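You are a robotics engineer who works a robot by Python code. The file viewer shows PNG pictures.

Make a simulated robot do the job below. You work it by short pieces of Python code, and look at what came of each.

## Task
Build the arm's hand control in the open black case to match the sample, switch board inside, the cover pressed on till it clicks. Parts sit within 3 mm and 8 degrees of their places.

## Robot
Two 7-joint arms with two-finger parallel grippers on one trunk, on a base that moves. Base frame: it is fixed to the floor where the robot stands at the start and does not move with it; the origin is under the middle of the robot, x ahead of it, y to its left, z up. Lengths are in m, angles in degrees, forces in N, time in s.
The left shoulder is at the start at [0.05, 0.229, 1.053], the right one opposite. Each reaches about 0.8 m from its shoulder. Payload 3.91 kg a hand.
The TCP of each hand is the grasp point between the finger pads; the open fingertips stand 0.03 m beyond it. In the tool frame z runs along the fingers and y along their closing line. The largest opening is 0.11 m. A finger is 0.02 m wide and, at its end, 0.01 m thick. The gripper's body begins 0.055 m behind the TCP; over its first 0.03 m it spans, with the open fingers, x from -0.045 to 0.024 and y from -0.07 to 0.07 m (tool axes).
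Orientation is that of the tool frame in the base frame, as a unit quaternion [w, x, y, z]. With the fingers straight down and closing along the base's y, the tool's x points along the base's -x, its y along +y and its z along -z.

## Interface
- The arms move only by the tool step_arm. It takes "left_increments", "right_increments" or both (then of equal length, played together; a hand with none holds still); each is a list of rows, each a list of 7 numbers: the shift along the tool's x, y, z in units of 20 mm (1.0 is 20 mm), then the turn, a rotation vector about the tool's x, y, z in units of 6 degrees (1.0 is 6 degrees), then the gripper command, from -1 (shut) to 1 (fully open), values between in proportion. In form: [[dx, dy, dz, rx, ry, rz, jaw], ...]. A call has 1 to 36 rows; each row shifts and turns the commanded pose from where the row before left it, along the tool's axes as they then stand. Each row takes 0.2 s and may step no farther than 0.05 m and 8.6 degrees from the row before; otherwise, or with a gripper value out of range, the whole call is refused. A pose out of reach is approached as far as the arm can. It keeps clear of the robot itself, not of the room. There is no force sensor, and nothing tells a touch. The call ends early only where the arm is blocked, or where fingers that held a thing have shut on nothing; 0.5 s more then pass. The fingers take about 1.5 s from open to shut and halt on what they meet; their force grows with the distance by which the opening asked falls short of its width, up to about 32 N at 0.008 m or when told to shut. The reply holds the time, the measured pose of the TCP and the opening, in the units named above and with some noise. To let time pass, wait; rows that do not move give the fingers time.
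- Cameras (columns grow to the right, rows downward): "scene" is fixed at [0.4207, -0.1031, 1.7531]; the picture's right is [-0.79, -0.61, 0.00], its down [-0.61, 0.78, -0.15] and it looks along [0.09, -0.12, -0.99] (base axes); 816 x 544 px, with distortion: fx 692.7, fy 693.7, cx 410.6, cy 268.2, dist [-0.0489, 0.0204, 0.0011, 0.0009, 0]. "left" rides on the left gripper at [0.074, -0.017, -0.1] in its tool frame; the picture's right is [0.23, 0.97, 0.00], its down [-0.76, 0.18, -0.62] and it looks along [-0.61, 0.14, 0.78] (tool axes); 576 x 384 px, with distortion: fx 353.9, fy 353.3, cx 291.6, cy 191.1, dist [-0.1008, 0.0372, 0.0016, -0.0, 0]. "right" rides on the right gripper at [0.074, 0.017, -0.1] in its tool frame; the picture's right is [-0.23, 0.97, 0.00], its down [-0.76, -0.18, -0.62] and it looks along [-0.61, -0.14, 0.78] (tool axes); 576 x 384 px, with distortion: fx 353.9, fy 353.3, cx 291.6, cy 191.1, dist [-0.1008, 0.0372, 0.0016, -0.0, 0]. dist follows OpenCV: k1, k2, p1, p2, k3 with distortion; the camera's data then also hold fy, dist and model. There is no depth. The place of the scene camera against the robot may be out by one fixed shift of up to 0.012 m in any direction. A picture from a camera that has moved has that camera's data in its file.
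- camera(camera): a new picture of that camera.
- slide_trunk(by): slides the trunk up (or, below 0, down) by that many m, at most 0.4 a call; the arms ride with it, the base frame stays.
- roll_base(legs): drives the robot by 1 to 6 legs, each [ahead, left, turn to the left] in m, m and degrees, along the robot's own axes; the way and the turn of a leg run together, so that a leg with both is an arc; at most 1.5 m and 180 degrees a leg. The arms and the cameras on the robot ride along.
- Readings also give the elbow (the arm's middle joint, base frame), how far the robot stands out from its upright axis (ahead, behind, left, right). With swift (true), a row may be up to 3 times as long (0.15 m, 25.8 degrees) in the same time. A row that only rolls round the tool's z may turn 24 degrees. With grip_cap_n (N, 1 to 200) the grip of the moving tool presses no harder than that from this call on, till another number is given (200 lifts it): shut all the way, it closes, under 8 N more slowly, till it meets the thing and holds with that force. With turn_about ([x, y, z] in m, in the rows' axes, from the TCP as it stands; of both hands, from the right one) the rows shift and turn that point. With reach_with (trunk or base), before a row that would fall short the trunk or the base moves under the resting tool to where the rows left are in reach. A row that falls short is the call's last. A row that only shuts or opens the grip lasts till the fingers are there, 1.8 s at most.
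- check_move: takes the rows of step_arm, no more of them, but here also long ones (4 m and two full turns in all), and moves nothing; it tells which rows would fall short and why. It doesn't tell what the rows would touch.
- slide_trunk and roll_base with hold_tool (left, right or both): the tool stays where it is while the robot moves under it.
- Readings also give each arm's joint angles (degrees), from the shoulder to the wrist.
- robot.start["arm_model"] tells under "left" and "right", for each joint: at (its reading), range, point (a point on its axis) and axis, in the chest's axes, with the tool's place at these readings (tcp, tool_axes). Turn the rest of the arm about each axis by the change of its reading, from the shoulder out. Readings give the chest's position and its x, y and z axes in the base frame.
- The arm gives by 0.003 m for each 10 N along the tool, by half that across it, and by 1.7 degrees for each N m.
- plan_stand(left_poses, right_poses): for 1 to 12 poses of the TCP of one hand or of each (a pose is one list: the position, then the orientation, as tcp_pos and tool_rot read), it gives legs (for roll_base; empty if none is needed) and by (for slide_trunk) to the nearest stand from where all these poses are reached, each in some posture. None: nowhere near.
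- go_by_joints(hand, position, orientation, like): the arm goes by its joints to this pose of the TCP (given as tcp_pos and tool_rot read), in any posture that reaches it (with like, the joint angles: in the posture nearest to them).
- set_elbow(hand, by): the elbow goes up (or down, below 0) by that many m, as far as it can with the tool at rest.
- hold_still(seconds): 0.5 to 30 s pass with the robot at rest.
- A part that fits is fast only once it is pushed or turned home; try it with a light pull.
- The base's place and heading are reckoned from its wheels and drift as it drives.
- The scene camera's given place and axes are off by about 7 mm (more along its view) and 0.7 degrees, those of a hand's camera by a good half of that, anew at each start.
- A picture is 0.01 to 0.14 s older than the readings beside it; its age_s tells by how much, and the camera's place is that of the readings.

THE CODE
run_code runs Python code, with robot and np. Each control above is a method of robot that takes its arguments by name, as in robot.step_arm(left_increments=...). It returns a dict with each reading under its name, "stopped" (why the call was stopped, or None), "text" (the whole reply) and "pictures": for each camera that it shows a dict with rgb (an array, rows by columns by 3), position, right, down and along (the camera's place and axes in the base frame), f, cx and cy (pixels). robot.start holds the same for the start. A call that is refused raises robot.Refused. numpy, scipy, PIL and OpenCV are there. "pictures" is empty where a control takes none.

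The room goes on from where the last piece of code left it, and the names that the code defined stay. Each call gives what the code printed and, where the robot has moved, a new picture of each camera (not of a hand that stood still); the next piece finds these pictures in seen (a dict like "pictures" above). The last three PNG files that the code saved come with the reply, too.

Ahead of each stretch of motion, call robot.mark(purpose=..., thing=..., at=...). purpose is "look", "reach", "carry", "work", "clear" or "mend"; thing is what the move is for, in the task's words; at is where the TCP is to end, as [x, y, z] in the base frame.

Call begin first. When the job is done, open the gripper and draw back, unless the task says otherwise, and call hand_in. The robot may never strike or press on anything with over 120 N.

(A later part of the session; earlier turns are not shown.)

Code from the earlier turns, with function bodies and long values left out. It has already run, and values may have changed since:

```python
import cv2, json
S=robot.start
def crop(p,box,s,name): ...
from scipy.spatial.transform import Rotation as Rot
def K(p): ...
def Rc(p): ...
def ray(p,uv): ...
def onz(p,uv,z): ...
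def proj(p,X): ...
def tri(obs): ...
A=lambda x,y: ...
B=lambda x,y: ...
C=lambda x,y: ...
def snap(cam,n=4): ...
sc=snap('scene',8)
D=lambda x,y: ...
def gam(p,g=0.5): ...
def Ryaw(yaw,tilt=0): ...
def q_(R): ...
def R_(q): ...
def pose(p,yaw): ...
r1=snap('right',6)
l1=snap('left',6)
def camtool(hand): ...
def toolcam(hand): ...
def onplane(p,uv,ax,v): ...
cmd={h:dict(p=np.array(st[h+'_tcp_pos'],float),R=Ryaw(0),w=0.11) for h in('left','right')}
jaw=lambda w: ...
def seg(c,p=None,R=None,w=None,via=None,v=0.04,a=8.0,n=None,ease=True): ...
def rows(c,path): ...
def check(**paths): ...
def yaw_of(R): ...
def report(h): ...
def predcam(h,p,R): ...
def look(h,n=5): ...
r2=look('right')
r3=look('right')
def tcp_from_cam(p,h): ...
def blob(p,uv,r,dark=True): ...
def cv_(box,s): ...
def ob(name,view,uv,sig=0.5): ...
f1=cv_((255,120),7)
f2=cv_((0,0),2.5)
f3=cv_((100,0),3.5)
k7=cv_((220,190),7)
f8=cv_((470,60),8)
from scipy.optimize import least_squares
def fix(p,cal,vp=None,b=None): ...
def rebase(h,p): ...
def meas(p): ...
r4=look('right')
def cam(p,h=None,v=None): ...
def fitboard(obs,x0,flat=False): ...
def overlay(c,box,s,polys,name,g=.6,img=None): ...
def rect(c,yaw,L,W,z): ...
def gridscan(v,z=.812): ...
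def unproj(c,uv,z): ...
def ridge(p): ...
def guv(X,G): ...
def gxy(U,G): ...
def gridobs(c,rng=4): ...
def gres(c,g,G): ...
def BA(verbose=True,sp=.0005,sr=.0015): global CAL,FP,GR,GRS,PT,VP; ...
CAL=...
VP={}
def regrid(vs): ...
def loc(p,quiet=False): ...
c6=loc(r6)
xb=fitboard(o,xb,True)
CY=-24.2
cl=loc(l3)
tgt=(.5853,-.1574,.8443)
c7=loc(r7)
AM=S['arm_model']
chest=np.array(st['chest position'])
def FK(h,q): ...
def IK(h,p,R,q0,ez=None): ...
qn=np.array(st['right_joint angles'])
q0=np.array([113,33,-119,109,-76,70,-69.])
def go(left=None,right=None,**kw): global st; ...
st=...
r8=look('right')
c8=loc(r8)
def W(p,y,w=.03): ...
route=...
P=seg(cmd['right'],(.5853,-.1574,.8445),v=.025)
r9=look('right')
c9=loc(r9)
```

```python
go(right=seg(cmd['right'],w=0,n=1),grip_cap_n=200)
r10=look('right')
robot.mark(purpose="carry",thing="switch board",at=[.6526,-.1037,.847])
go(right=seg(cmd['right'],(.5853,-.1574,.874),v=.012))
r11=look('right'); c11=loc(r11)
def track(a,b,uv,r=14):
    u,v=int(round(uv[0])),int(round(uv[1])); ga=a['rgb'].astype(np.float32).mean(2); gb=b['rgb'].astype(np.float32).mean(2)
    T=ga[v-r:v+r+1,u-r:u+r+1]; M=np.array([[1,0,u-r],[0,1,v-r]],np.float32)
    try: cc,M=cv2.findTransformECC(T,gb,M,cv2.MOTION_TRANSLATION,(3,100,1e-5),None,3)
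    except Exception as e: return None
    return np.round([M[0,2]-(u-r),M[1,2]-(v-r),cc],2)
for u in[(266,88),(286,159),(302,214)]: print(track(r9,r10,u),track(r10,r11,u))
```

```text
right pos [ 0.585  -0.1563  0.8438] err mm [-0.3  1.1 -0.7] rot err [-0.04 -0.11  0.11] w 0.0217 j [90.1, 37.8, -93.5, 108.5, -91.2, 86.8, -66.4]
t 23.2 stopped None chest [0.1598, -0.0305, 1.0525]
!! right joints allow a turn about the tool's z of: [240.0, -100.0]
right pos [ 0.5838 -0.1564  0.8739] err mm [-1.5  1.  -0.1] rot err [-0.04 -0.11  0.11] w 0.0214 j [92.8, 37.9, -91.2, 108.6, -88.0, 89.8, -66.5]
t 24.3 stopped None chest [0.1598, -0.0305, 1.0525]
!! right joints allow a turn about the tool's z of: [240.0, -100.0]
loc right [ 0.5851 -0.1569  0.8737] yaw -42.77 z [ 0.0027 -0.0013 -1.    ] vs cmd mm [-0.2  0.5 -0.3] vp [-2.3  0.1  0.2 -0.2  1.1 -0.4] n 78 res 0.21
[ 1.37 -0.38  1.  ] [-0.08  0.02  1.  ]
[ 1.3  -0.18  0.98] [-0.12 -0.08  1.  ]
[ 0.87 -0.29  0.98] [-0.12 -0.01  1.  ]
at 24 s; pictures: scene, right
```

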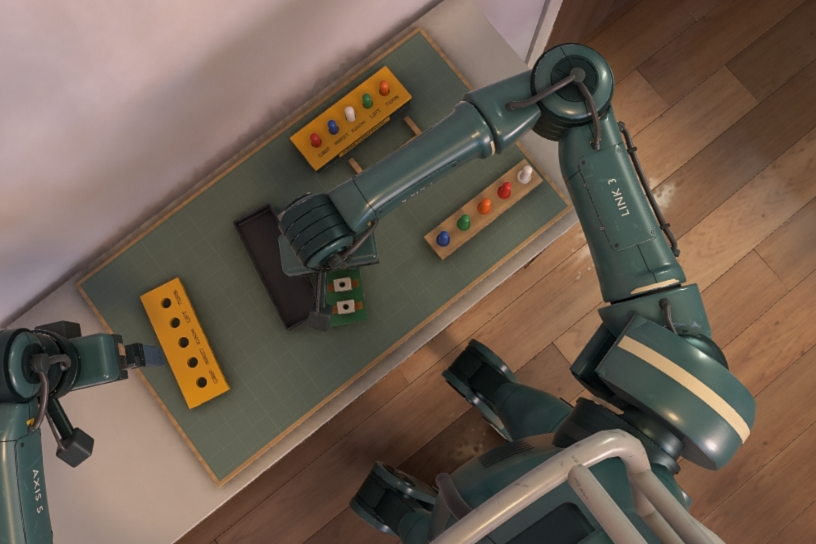

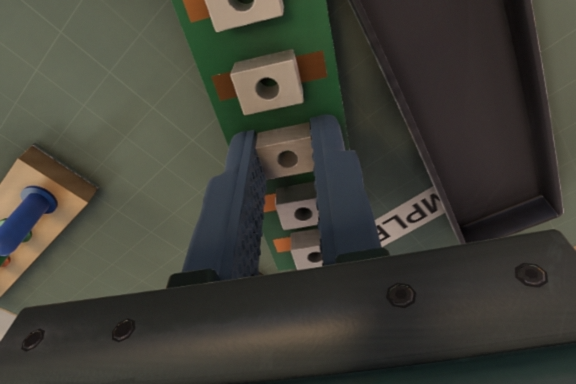

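```python
CC=np.array([.6527,-.1038])
overlay(c11,(340,0,576,260),4,[rect(CC,CY,.168,.056,.8335),rect(CC,CY,.164,.052,.816)],'a.png',.5)
go(right=seg(cmd['right'],(.6526,-.1041,.8695),Ryaw(-24.2),via=[(.645,-.11,.877)],v=.02,a=5))
r12=look('right'); c12=loc(r12); l4=look('left'); cl4=loc(l4)
for u in[(266,88),(286,159),(302,214)]: print(track(r10,r12,u))
overlay(c12,(130,0,410,280),4,[rect(CC,CY,.168,.056,.8335),rect(CC,CY,.162,.05,c12['tcp'][2]-.0289)],'b.png',.5)
overlay(cl4,(0,0,130,200),6,[rect(CC,CY,.168,.056,.8335),rect(CC,CY,.162,.05,c12['tcp'][2]-.0289)],'c.png',.5)
```

```text
right pos [ 0.6526 -0.1044  0.8707] err mm [ 0.  -0.3  1.2] rot err [ 0.05  0.22 -0.07] w 0.0214 j [91.6, 23.7, -90.8, 87.3, -88.3, 90.0, -92.3]
t 26.5 stopped None chest [0.1599, -0.0306, 1.0525]
!! right joints allow a turn about the tool's z of: [260.0, -80.0]
loc right [ 0.6522 -0.1048  0.8703] yaw -24.07 z [-0.0051 -0.     -1.    ] vs cmd mm [-0.4 -0.7  0.8] vp [-0.2  0.  -0.7  0.8  1.   1. ] n 109 res 0.17
loc left [0.6987 0.1101 0.9909] yaw -39.74 z [-0.0015  0.0022 -1.    ] vs cmd mm [-1.3  0.1  0.9] vp [ 0.  -0.2  0.4 -1.4  0.1 -0.7] n 75 res 0.15
[-0.11 -0.15  1.  ]
[-0.05 -0.2   0.98]
[-0.43 -0.04  0.98]
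at 27 s; pictures: scene, right, a.png, b.png, c.png
```

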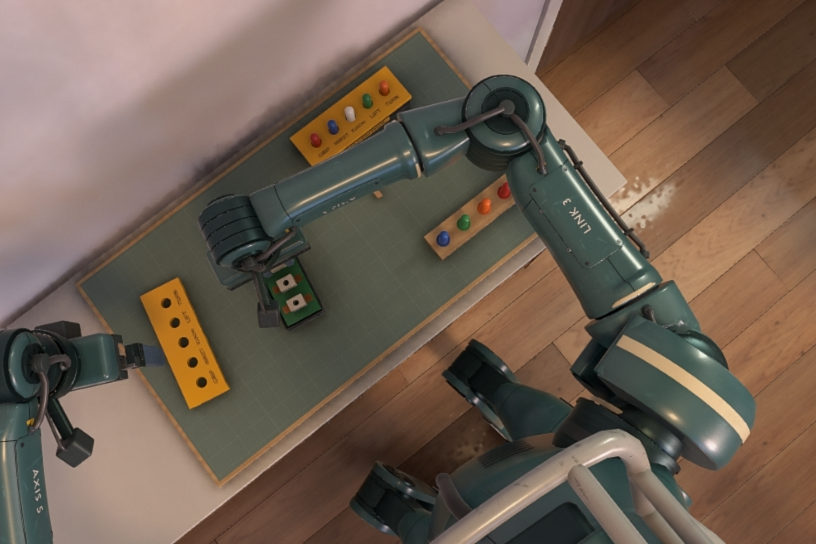

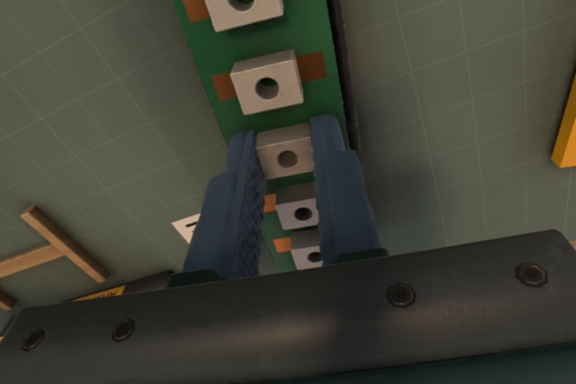

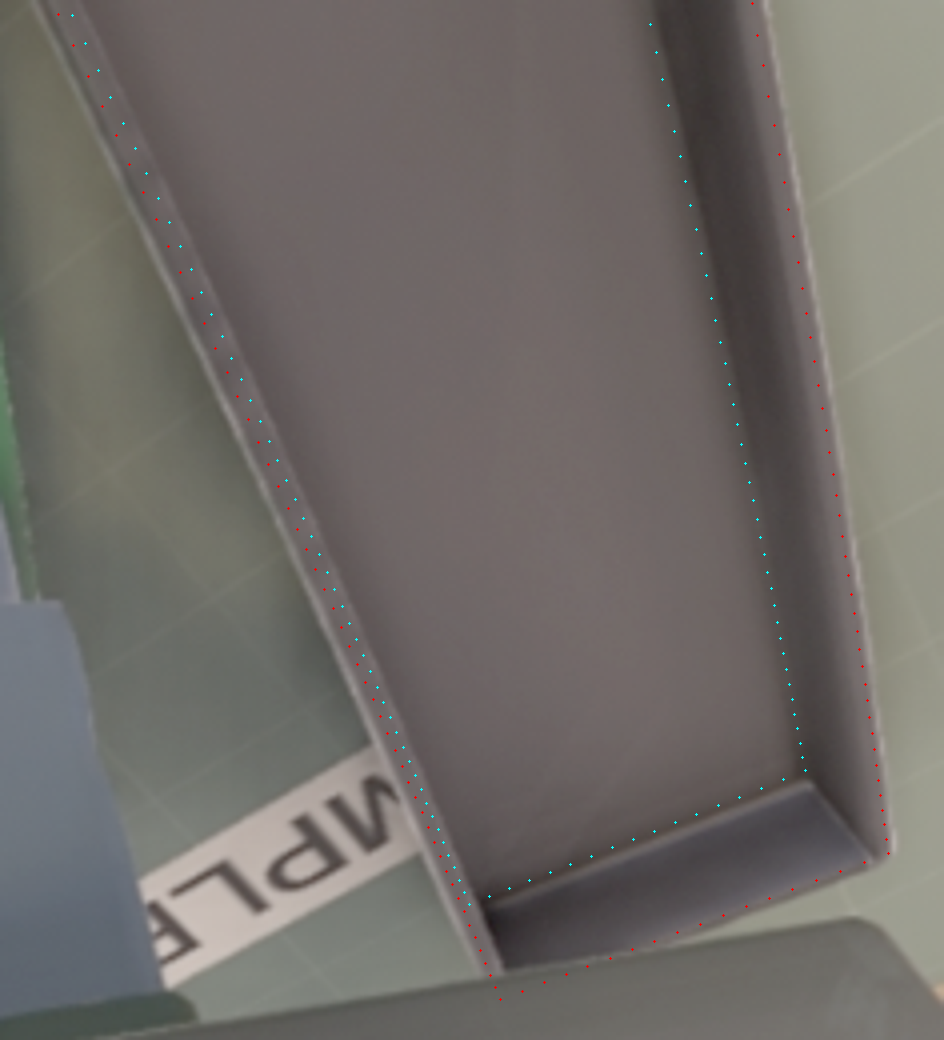

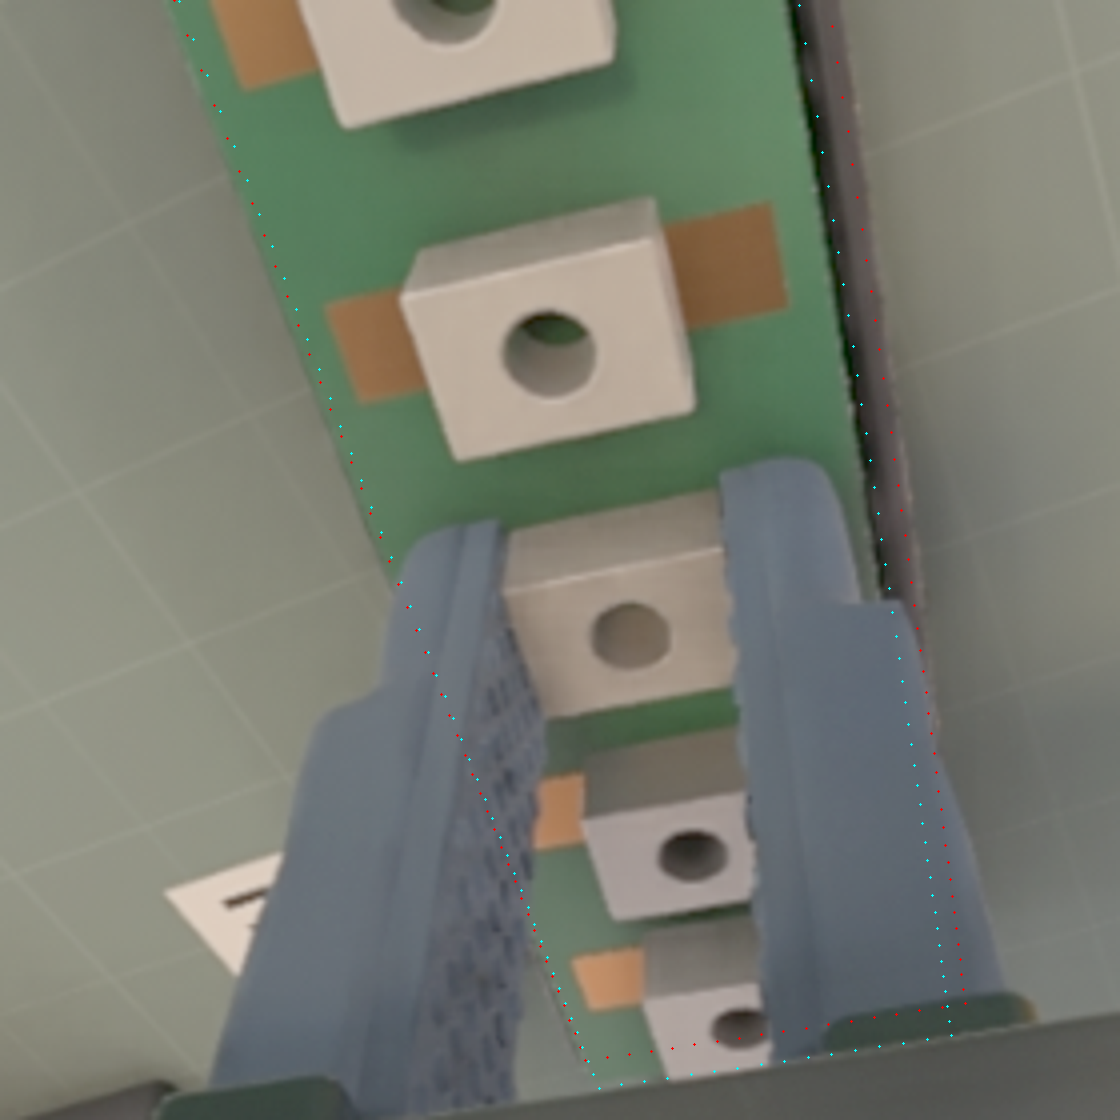

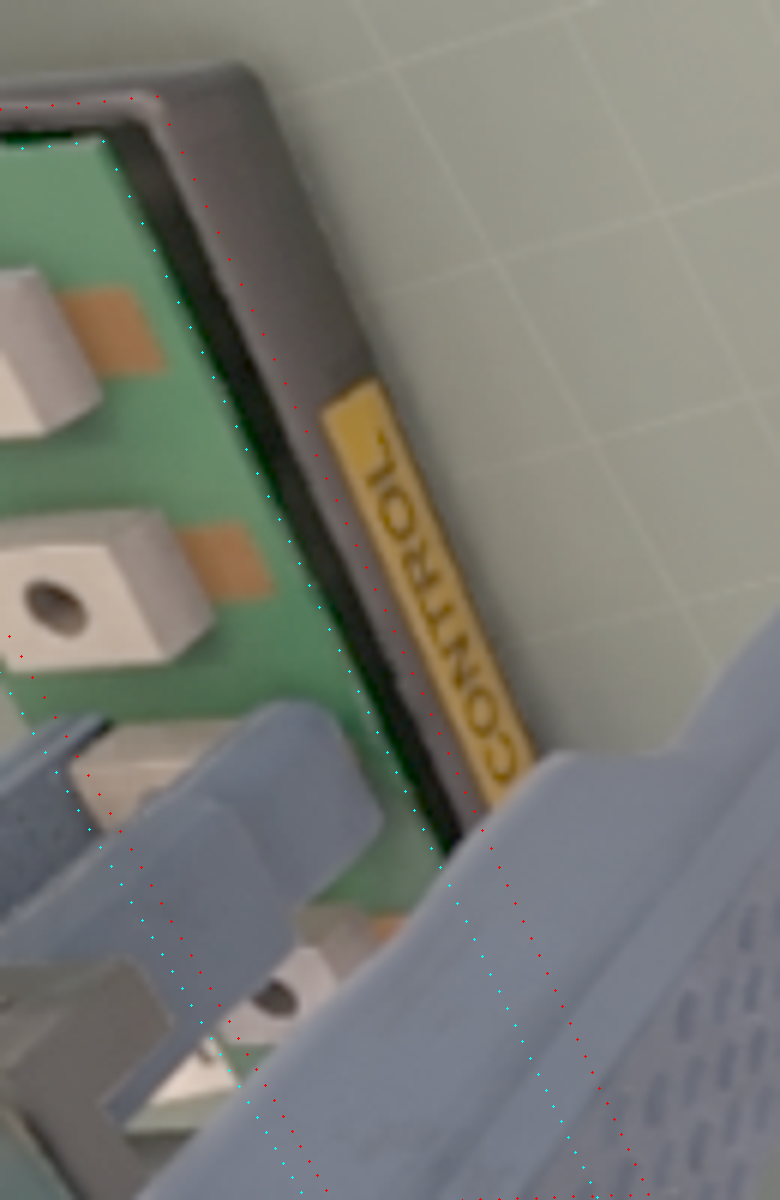

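```python
def setpos(h,c): cmd[h]['p']=c['tcp'].copy()
setpos('right',c12)
a=np.array([.6526,-.1037,0])
P=[dict(p=a+[0,0,z],R=Ryaw(-24.3),w=0) for z in(.8685,.8665,.864,.861,.858)]
go(right=P)
r13=look('right'); c13=loc(r13); l5=look('left'); cl5=loc(l5,True)
for u in[(266,88),(286,159),(302,214)]: print(track(r10,r13,u))
print('case moved px',track(l4,l5,(66,82),8))
overlay(c13,(130,0,410,280),4,[rect(CC,CY,.170,.058,.834)],'b.png',.5)
overlay(cl5,(0,0,130,200),6,[rect(CC,CY,.170,.058,.834)],'c.png',.5)
```

```text
right pos [ 0.6519 -0.1023  0.858 ] err mm [-0.7  1.4  0. ] rot err [ 0.16  0.2  -0.17] w 0.0214 j [90.5, 23.4, -91.5, 87.0, -89.3, 88.9, -92.3]
t 27.8 stopped None chest [0.1599, -0.0306, 1.0525]
!! right joints allow a turn about the tool's z of: [260.0, -80.0]
loc right [ 0.6527 -0.1034  0.858 ] yaw -24.09 z [-0.0042 -0.0016 -1.    ] vs cmd mm [0.1 0.3 0. ] vp [-1.   0.5  0.  -0.2 -1.  -0.5] n 98 res 0.21
[-0.04 -0.12  1.  ]
[-0.07 -0.17  0.98]
[-0.41 -0.03  0.99]
case moved px [-0.03 -0.06  0.99]
at 28 s; pictures: scene, right, b.png, c.png
```

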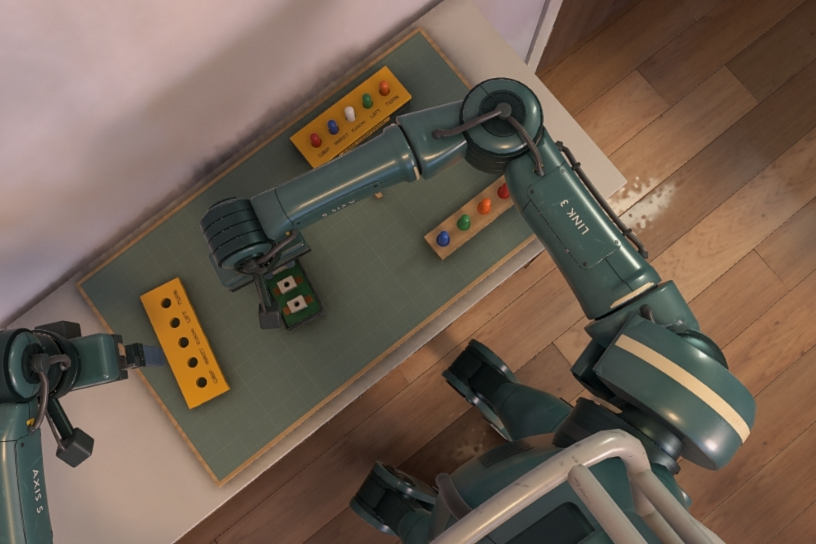

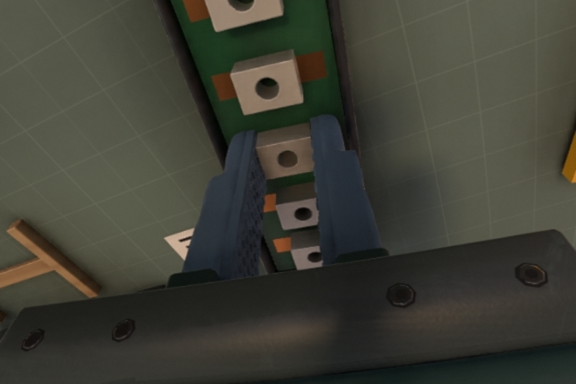

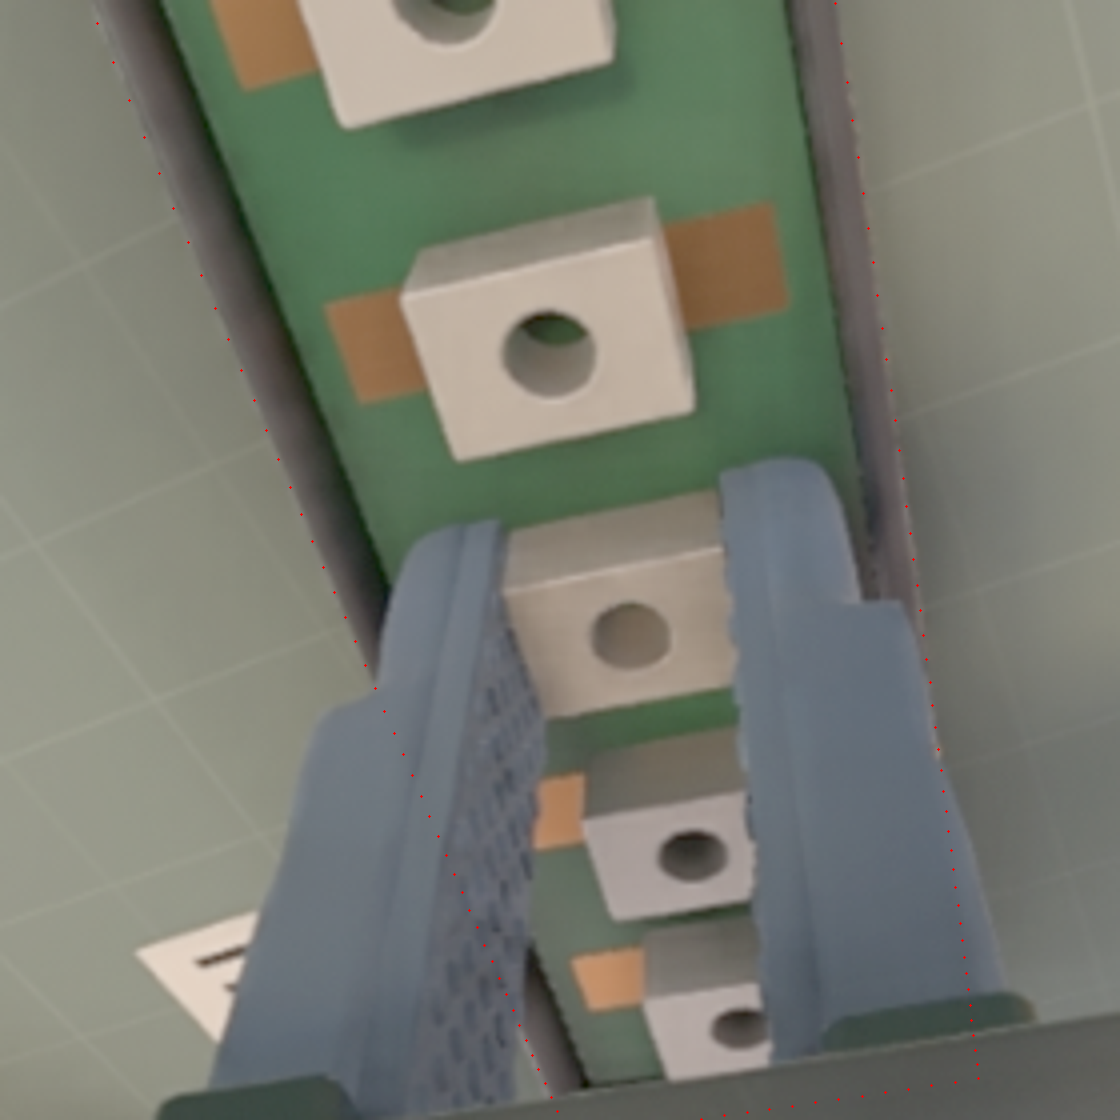

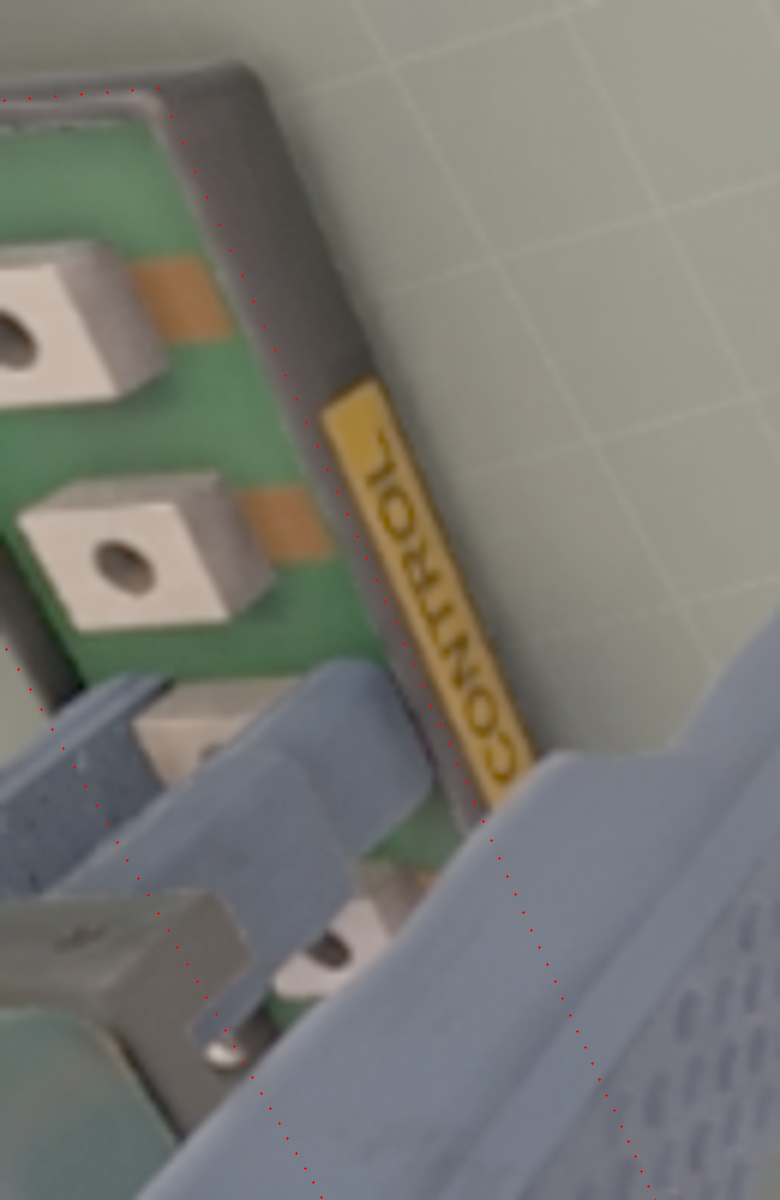

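```python
robot.mark(purpose="work",thing="switch board",at=[.6526,-.1039,.846])
a=np.array([.6526,-.1039,0])
go(right=[dict(p=a+[0,0,z],R=Ryaw(-24.3),w=0) for z in(.855,.851,.848,.846,.844,.843)])
r14=look('right'); c14=loc(r14); l6=look('left')
for u in[(266,88),(286,159),(302,214)]: print(track(r10,r14,u))
print('case moved px',track(l4,l6,(66,82),8))
```

```text
right pos [ 0.6522 -0.1032  0.8492] err mm [-0.4  0.7  6.2] rot err [ 0.09 -0.14 -0.17] w 0.0214 j [89.6, 23.4, -91.9, 87.0, -90.3, 87.9, -92.2]
t 29.1 stopped None chest [0.158, -0.0297, 1.052]
!! right joints allow a turn about the tool's z of: [260.0, -80.0]
loc right [ 0.653  -0.1034  0.8492] yaw -24.16 z [ 0.0002 -0.0001 -1.    ] vs cmd mm [0.4 0.5 6.2] vp [-1.7 -0.4 -0.3  0.7  0.4  0.8] n 87 res 0.17
[ 0.05 -0.09  1.  ]
[-0.09 -0.24  0.98]
[-0.38 -0.02  0.99]
case moved px [0.95 0.32 0.98]
at 29 s; pictures: scene, right
```

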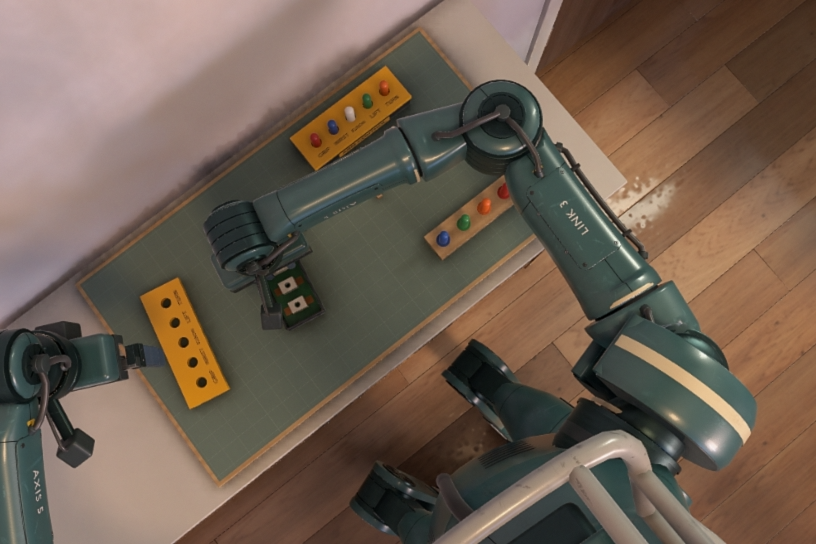

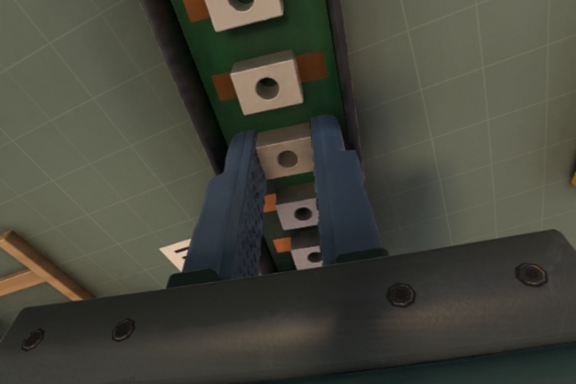

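```python
robot.mark(purpose="work",thing="switch board",at=[.6526,-.1039,.853])
go(right=[dict(p=a+[0,0,z],R=Ryaw(-24.3),w=0) for z in(.847,.851,.853)])
r15=look('right'); c15=loc(r15); l7=look('left')
print('case px',track(l4,l7,(66,82),8),'cover px',track(l4,l7,(226,72),14),'before',track(l4,l6,(226,72),14))
print('switch px',track(l6,l7,(31,90),8))
im=np.hstack([gam(p)[0:160,0:130] for p in(l5,l6,l7)]); crop(im,(0,0,390,160),4,'a.png')
```

```text
right pos [ 0.6521 -0.1029  0.8516] err mm [-0.5  1.  -1.4] rot err [ 0.11 -0.02 -0.17] w 0.0214 j [90.0, 23.5, -91.7, 87.3, -90.0, 88.4, -92.0]
t 30.1 stopped None chest [0.159, -0.0295, 1.0519]
!! right joints allow a turn about the tool's z of: [260.0, -80.0]
loc right [ 0.6525 -0.1038  0.8526] yaw -24.17 z [-0.0016 -0.0009 -1.    ] vs cmd mm [-0.1  0.1 -0.4] vp [-1.2 -0.5 -0.2 -0.7 -0.   0.8] n 88 res 0.17
case px [-0.08 -0.22  0.99] cover px [-0.12 -0.16  1.  ] before [0.61 0.45 1.  ]
switch px None
at 30 s; pictures: scene, right, a.png
```

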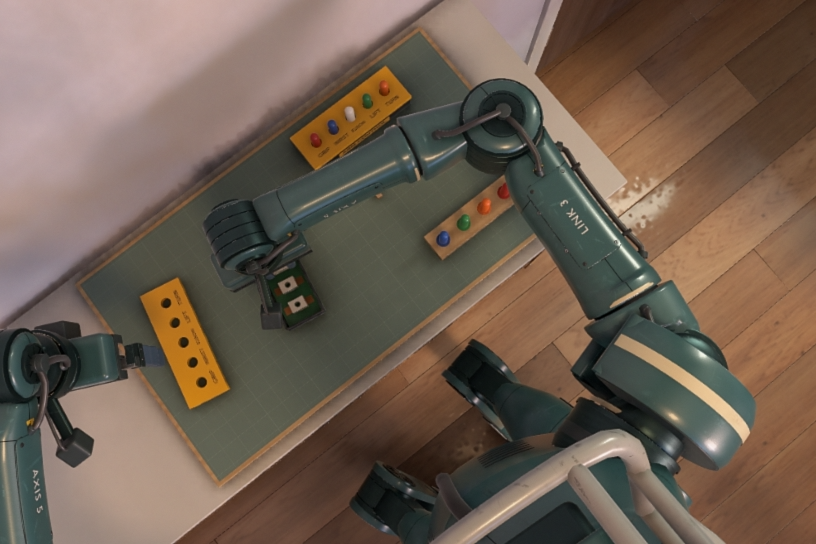

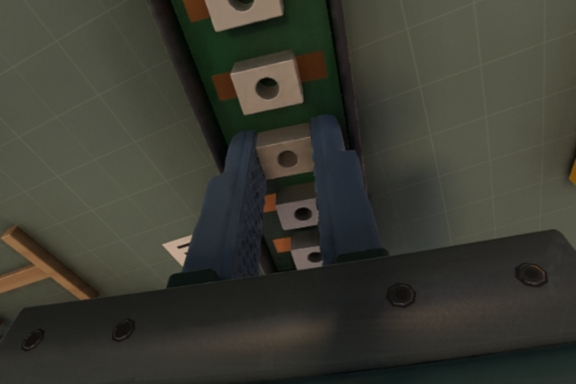

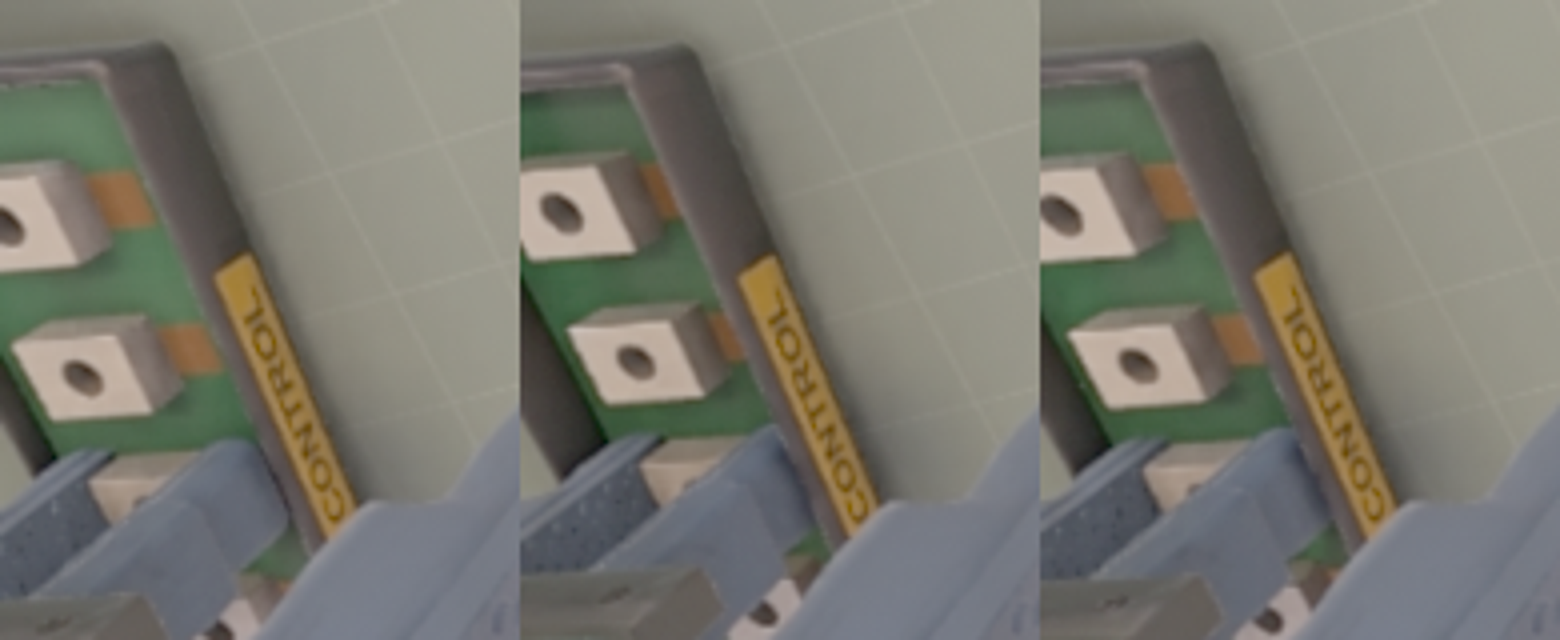

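```python
robot.mark(purpose="work",thing="switch board",at=[.6526,-.1039,.848])
go(right=[dict(p=a+[0,0,z],R=Ryaw(-24.3),w=0) for z in(.850,.846,.842,.839,.837)])
r16=look('right'); c16=loc(r16); l8=look('left')
for u in[(266,88),(286,159),(302,214)]: print(track(r10,r16,u))
# floor height of the case from the earlier views
Rcase=Rot.from_euler('z',CY,degrees=True)
def tocase(X): return Rcase.inv().apply(np.array(X)-[*CC,0])*1000
f11=cv_((340,0),4); c1=fix(r1,CAL['right'],VP['r1']); cl1=fix(l1,CAL['left'],VP['l1'])
for z in(.815,.816,.817,.818):
    print(z,'r11',tocase(onz(c11,f11(807,777),z))[:2],tocase(onz(c11,f11(487,903),z))[:2],'r1',tocase(onz(c1,f8(634,243),z))[:2],'l3',tocase(onz(cl,cv_((0,0),7)(357,1165),z))[:2],tocase(onz(cl,cv_((0,0),7)(3,470),z))[:2],'sc',tocase(onz(fix(sc,CAL['scene']),k7(240,193),z))[:2])
```

```text
right pos [ 0.6521 -0.1026  0.8493] err mm [-0.5  1.3 12.3] rot err [ 0.09 -0.14 -0.17] w 0.0214 j [89.4, 23.4, -91.8, 86.8, -90.4, 88.0, -92.3]
t 31.3 stopped None chest [0.1582, -0.0294, 1.0533]
!! right joints allow a turn about the tool's z of: [260.0, -80.0]
loc right [ 0.6526 -0.1036  0.8491] yaw -24.16 z [-0.0009  0.0011 -1.    ] vs cmd mm [ 0.   0.3 12.1] vp [-1.  -0.4  1.2  0.9  1.3  0.3] n 85 res 0.18
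[ 0.   -0.27  1.  ]
[-0.12 -0.27  0.98]
[-0.45  0.08  0.99]
0.815 r11 [84.6318 26.4646] [ 84.5019 -23.3844] r1 [-76.4901  28.6136] l3 [ 54.8867 -29.6423] [-44.8739 -27.2832] sc [81.7875  0.9693]
0.816 r11 [83.4268 26.0761] [ 83.2977 -23.4559] r1 [-76.7315  27.7577] l3 [ 54.2433 -28.7528] [-45.1588 -26.4022] sc [81.4695  0.8646]
0.817 r11 [82.2218 25.6876] [ 82.0936 -23.5275] r1 [-76.9729  26.9018] l3 [ 53.6    -27.8634] [-45.4438 -25.5213] sc [81.1515  0.7598]
0.818 r11 [81.0168 25.2991] [ 80.8894 -23.5991] r1 [-77.2144  26.046 ] l3 [ 52.9566 -26.974 ] [-45.7288 -24.6403] sc [80.8335  0.6551]
at 31 s; pictures: scene, right
```

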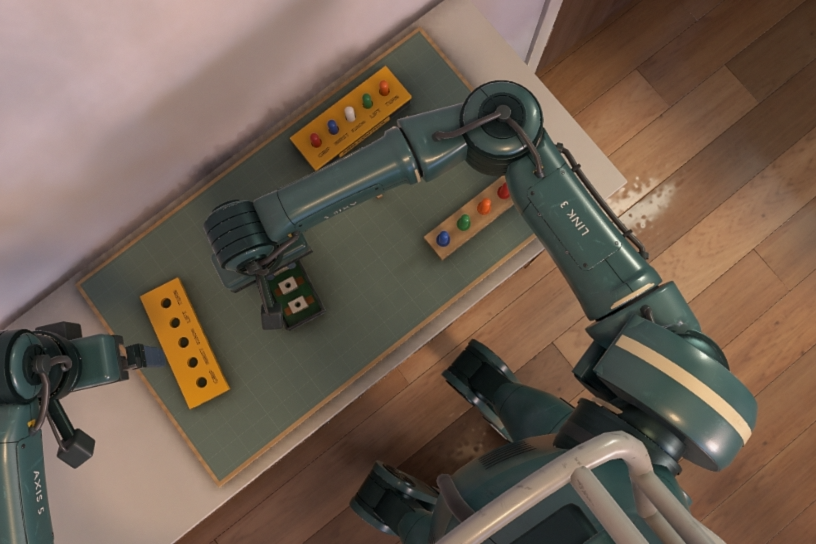

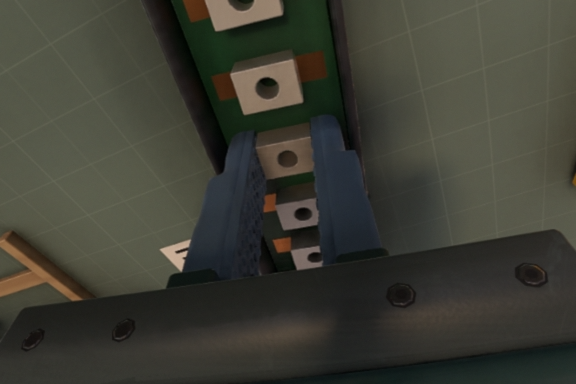

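```python
def circ(c,r,z,n=40):
    t=np.linspace(0,2*np.pi,n,endpoint=False); return np.c_[c[0]+r*np.cos(t),c[1]+r*np.sin(t),np.full(n,z)]
def lever_sil(c,base,axis,r,Ls,s0=0.0,s1=None,tip=True,n=10):
    """silhouette points and outward normals of a capsule from base along axis, sphere centre at Ls"""
    o=c['position']; axis=axis/np.linalg.norm(axis); d=o-base; d=d-axis*(d@axis); D_=np.linalg.norm(d); d/=D_; e=np.cross(axis,d)
    k=r/D_; P=[];N=[]
    for sg in(1,-1):
        nn=d*k+sg*e*np.sqrt(1-k*k)
        for s in np.linspace(s0,Ls if s1 is None else s1,n): P.append(base+axis*s+nn*r);N.append(nn)
    if tip:
        C_=base+axis*Ls; v=o-C_; Dv=np.linalg.norm(v); v/=Dv; up=axis-v*(v@axis); up/=np.linalg.norm(up); k=r/Dv
        for t in np.linspace(-1.3,1.3,9):
            nn=v*k+np.sqrt(1-k*k)*(up*np.cos(t)+e*np.sin(t)); P.append(C_+nn*r);N.append(nn)
    return np.array(P),np.array(N)
c2=fix(r2,CAL['right'],VP['r2']); c3=fix(r3,CAL['right'],VP['r3']); csc=fix(sc,CAL['scene'])
print(tri([(csc,A(697,740)),(c1,(363,56.5)),(c6,(36,190)),(c8,(89,141))]))
print(tri([(csc,A(1032,478)),(c1,(216,57)),(c2,f2(368,255))]))
print(tri([(csc,A(952,544)),(c1,(253,56)),(c2,f2(429,165)),(c3,(98.5,261))]))
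crop(gam(r1,.8),(195,15,390,80),7,'a.png'); crop(gam(r2,.8),(120,0,260,130),8,'b.png'); crop(gam(r3,.8),(0,40,180,290),5,'c.png')
```

```text
(array([ 0.4956, -0.2708,  0.8615]), [0.7, 2.6, 1.1, 1.1])
(array([ 0.4608, -0.4095,  0.8631]), [0.8, 0.3, 0.6])
(array([ 0.4689, -0.3744,  0.8629]), [1.1, 0.5, 0.9, 0.4])
at 31 s; pictures: a.png, b.png, c.png
```

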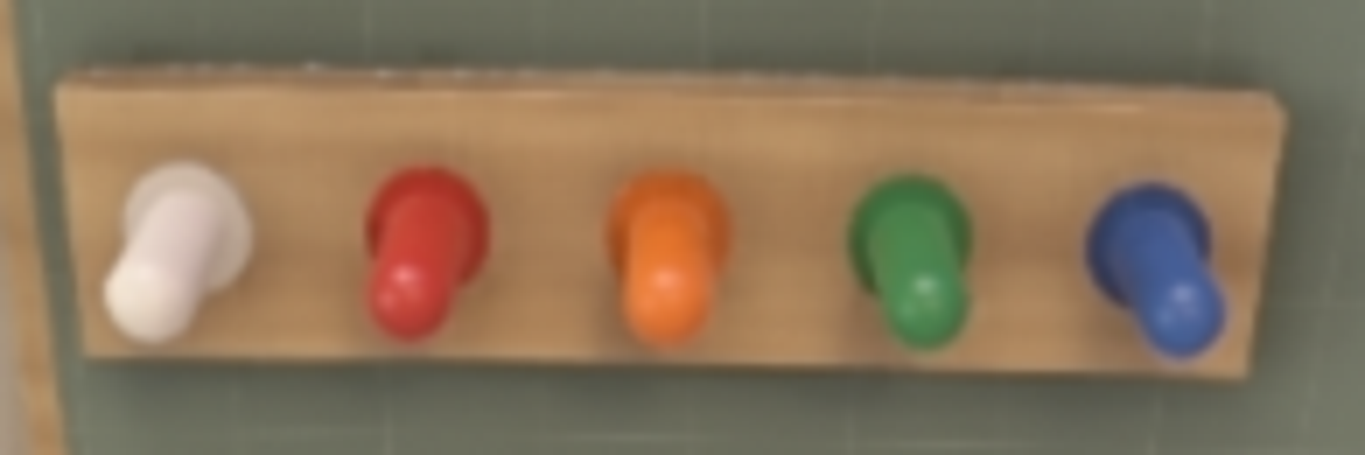

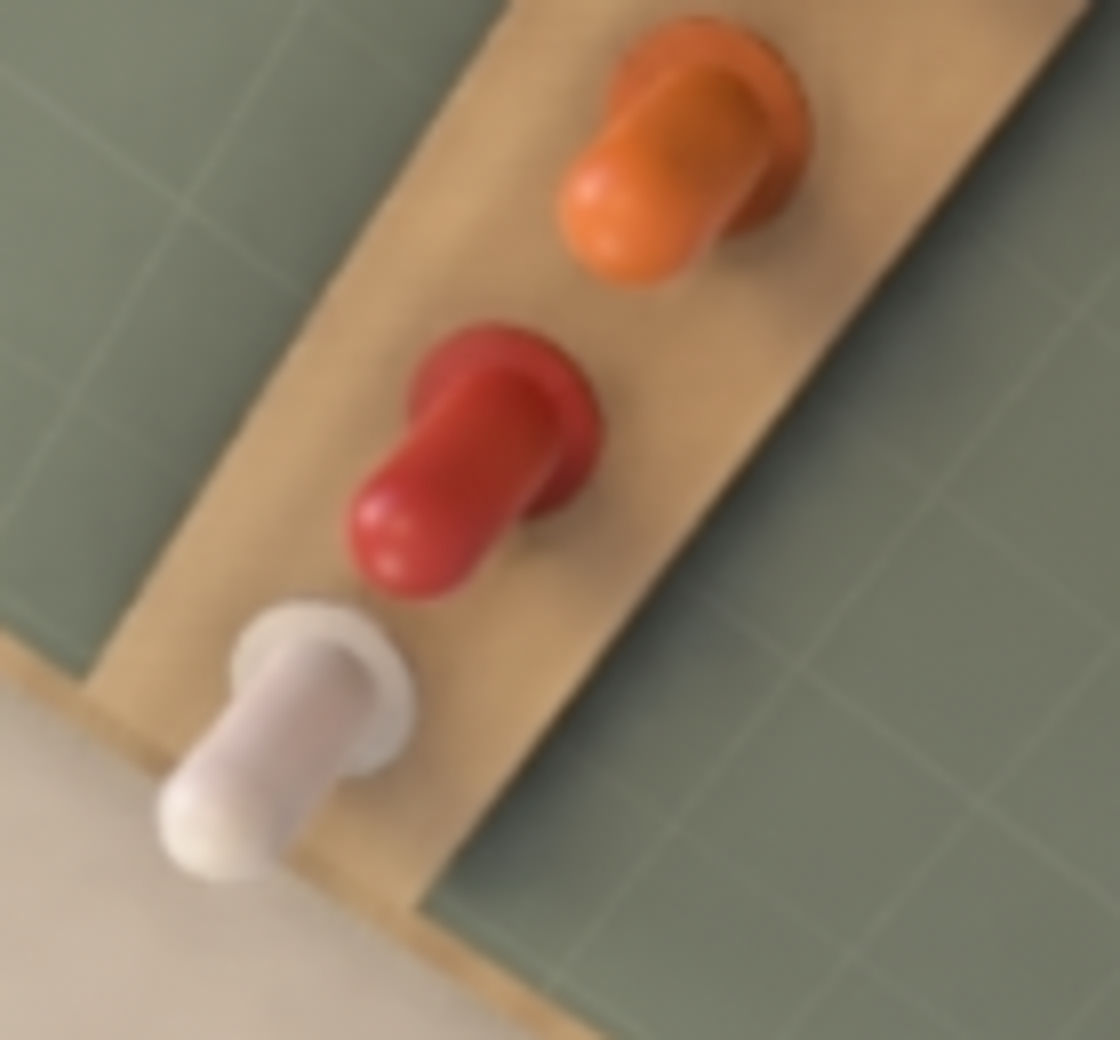

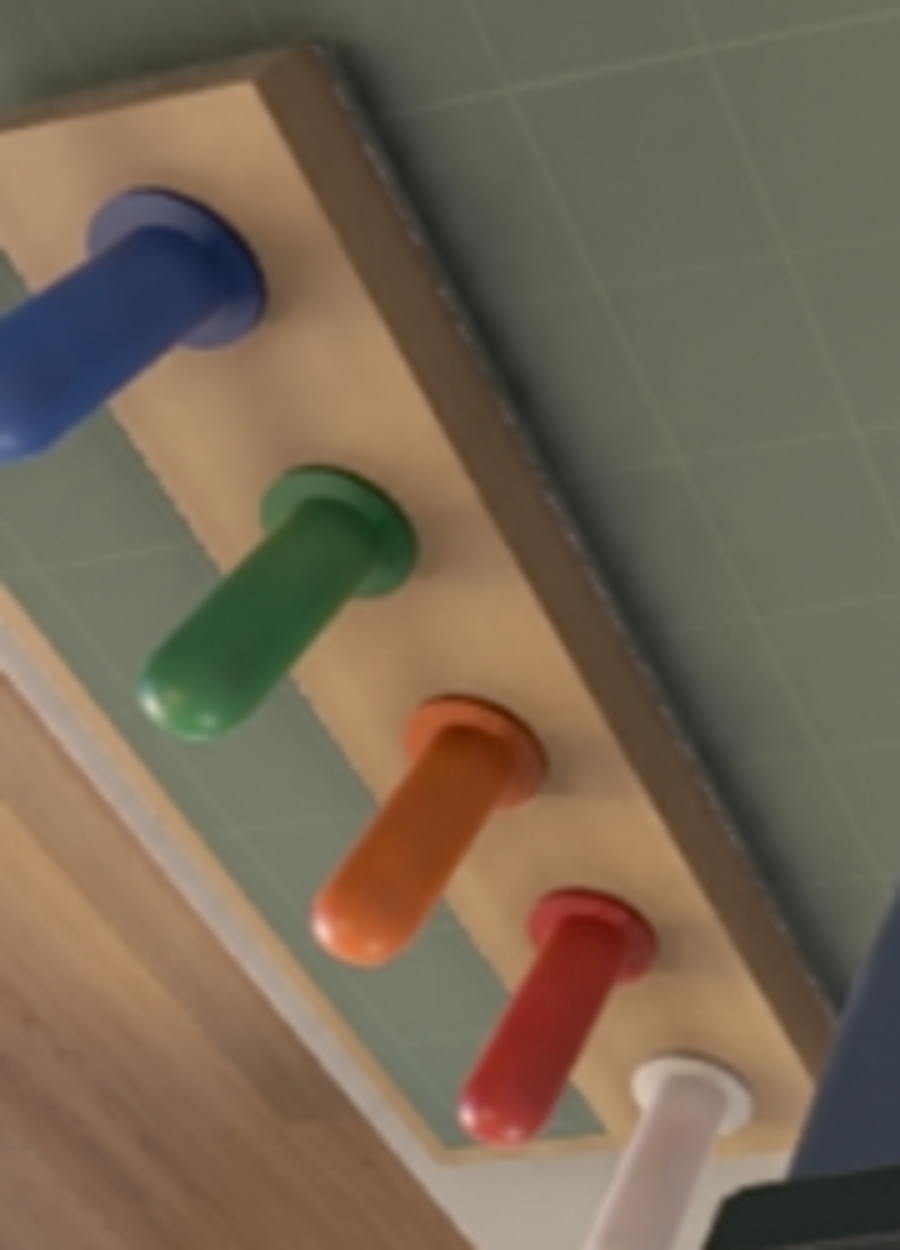

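```python
fa=cv_((195,15),7); fb=cv_((120,0),8); fc=cv_((0,40),5)
tips={'white':[(c1,fa(151,297)),(c2,fb(223,817))],'red':[(c1,fa(410,298)),(c2,fb(415,532)),(c3,fc(503,1104))],'orange':[(c1,fa(668,302)),(c2,fb(631,213)),(c3,fc(363,921))],'green':[(c1,fa(926,306)),(c3,fc(198,687))],'blue':[(c1,fa(1181,313)),(c6,(36,190))]}
cols={'white':[(c1,fa(187,228)),(c2,fb(324,689)),(c3,fc(692,1097))],'red':[(c1,fa(427,232)),(c2,fb(506,422)),(c3,fc(591,937))],'orange':[(c1,fa(669,236)),(c2,fb(710,127)),(c3,fc(475,753))],'green':[(c1,fa(910,241)),(c3,fc(337,534))],'blue':[(c1,fa(1150,248)),(c3,fc(174,271))]}
LV={}
for k in tips:
    t,e=tri(tips[k]); b,e2=tri(cols[k]); LV[k]=(t,b); print(k,t,e,b,e2)
z=LV['red'][1][2]; print('collar dia',np.linalg.norm(onz(c2,fb(409,400),z)-onz(c2,fb(604,440),z)),'shaft',np.linalg.norm(c2['position']-LV['orange'][0])*np.linalg.norm(ray(c2,fb(575,165))[1]-ray(c2,fb(688,262))[1]))
print('rack top',tri([(c1,fa(1249,381)),(c3,fc(255,82))]),tri([(c1,fa(85,358)),(c2,fb(415,910))]))
c4=fix(r4,CAL['right'],VP['r4'])
print('sample tips',tri([(c3,f3(1197,437)),(c2,f2(1089,423)),(c1,f1(418,713))]),tri([(c3,f3(1213,218)),(c2,f2(1164,369)),(c1,f1(576,716))]))
```

```text
white [ 0.4609 -0.4092  0.8626] [0.0, 0.0] [ 0.4609 -0.4094  0.8307] [0.2, 0.2, 0.3]
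red [ 0.4697 -0.3743  0.8626] [0.1, 0.2, 0.1] [ 0.4699 -0.3745  0.8303] [0.2, 0.2, 0.1]
orange [ 0.4783 -0.3397  0.863 ] [0.2, 0.2, 0.2] [ 0.4787 -0.3396  0.8303] [0.1, 0.2, 0.1]
green [ 0.4869 -0.3049  0.8622] [0.0, 0.0] [ 0.4874 -0.3048  0.8305] [0.0, 0.0]
blue [ 0.4962 -0.2705  0.8622] [0.6, 0.6] [ 0.4961 -0.2698  0.8306] [0.1, 0.1]
collar dia 0.01917645254071507 shaft 0.011530700771141654
rack top (array([ 0.5204, -0.2574,  0.8294]), [0.5, 0.5]) (array([ 0.4765, -0.4321,  0.8274]), [0.2, 0.2])
sample tips (array([ 0.6961, -0.3575,  0.8649]), [0.7, 0.7, 0.1]) (array([ 0.7032, -0.328 ,  0.8652]), [0.2, 0.2, 0.3])
at 31 s; pictures: none, as the robot has not moved
```

```python
YL=-58; WO=.027
def arc(c,p,R,h,w=None,v=.04,lift=None):
    p=np.array(p,float); a=c['p']
    return seg(c,p,R,w,via=[(a[0],a[1],h if lift is None else lift),(a[0],a[1],h),(p[0],p[1],h)],v=v)
robot.mark(purpose="clear",thing="switch board",at=[.6526,-.1039,.88])
P=[W((.6526,-.1039,.843),-24.3,0),W((.6526,-.1039,.849),-24.3,0),W((.6526,-.1039,.849),-24.3,WO)]
P+=[W((.6526,-.1039,z),-24.3,WO) for z in(.855,.867,.882)]
go(right=P)
r17=look('right'); c17=loc(r17)
g=np.array([.4698,-.3744,.906])
robot.mark(purpose="reach",thing="red lever",at=[g[0],g[1],.860])
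P=seg(cmd['right'],g,Ryaw(YL),via=[(.64,-.12,.93),(g[0]+.005,g[1]+.008,.96)],v=.045)
print([q['p'].round(3).tolist() for q in P])
go(right=P)
r18=look('right'); c18=loc(r18)
overlay(c18,(180,0,400,200),5,[circ(LV['red'][1],.0095,.8305),lever_sil(c18,LV['red'][1],np.array([0,0,1.]),.006,.032)[0]],'a.png',.7)
xbc=np.array([.6527,-.1037,.8323,-24.1,0,0])
HO=lambda i,x=None: (xbc if x is None else x)[:3]+Rot.from_euler('z',(xbc if x is None else x)[3],degrees=True).apply([.03*(i-3),0,0])
overlay(c17,(150,0,400,260),4,[rect(CC,CY,.170,.058,.834)]+[circ(HO(i),.0042,.8323,16) for i in range(1,6)],'b.png',.6)
```

```text
right pos [ 0.6522 -0.1029  0.8812] err mm [-0.4  1.  -0.8] rot err [ 0.09 -0.14 -0.06] w 0.0275 j [92.5, 23.5, -89.9, 87.2, -87.8, 91.2, -92.0]
t 33.1 stopped None chest [0.1584, -0.0302, 1.052]
!! right joints allow a turn about the tool's z of: [260.0, -80.0]
loc right [ 0.6524 -0.1034  0.8824] yaw -24.2 z [-0.0008  0.0004 -1.    ] vs cmd mm [-0.2  0.5  0.4] vp [-1.2 -0.9 -0.  -0.2  1.3  0.8] n 117 res 0.14
[[0.644, -0.116, 0.897], [0.621, -0.15, 0.913], [0.597, -0.185, 0.923], [0.573, -0.22, 0.929], [0.549, -0.256, 0.933], [0.525, -0.292, 0.935], [0.501, -0.328, 0.932], [0.478, -0.363, 0.922], [0.47, -0.374, 0.906]]
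right pos [ 0.4685 -0.3724  0.9068] err mm [-1.3  2.   0.8] rot err [-0.21 -0.14 -0.1 ] w 0.0275 j [95.7, 87.9, -85.8, 131.9, -83.3, 97.1, -77.5]
t 35.5 stopped None chest [0.1585, -0.0301, 1.0518]
!! right joints allow a turn about the tool's z of: [250.0, -90.0]
loc right [ 0.4686 -0.3737  0.9068] yaw -57.95 z [ 0.0041  0.0033 -1.    ] vs cmd mm [-1.2  0.7  0.8] vp [-0.1  0.1 -0.9 -1.1 -0.5  0.1] n 72 res 0.25
at 35 s; pictures: scene, right, a.png, b.png
```

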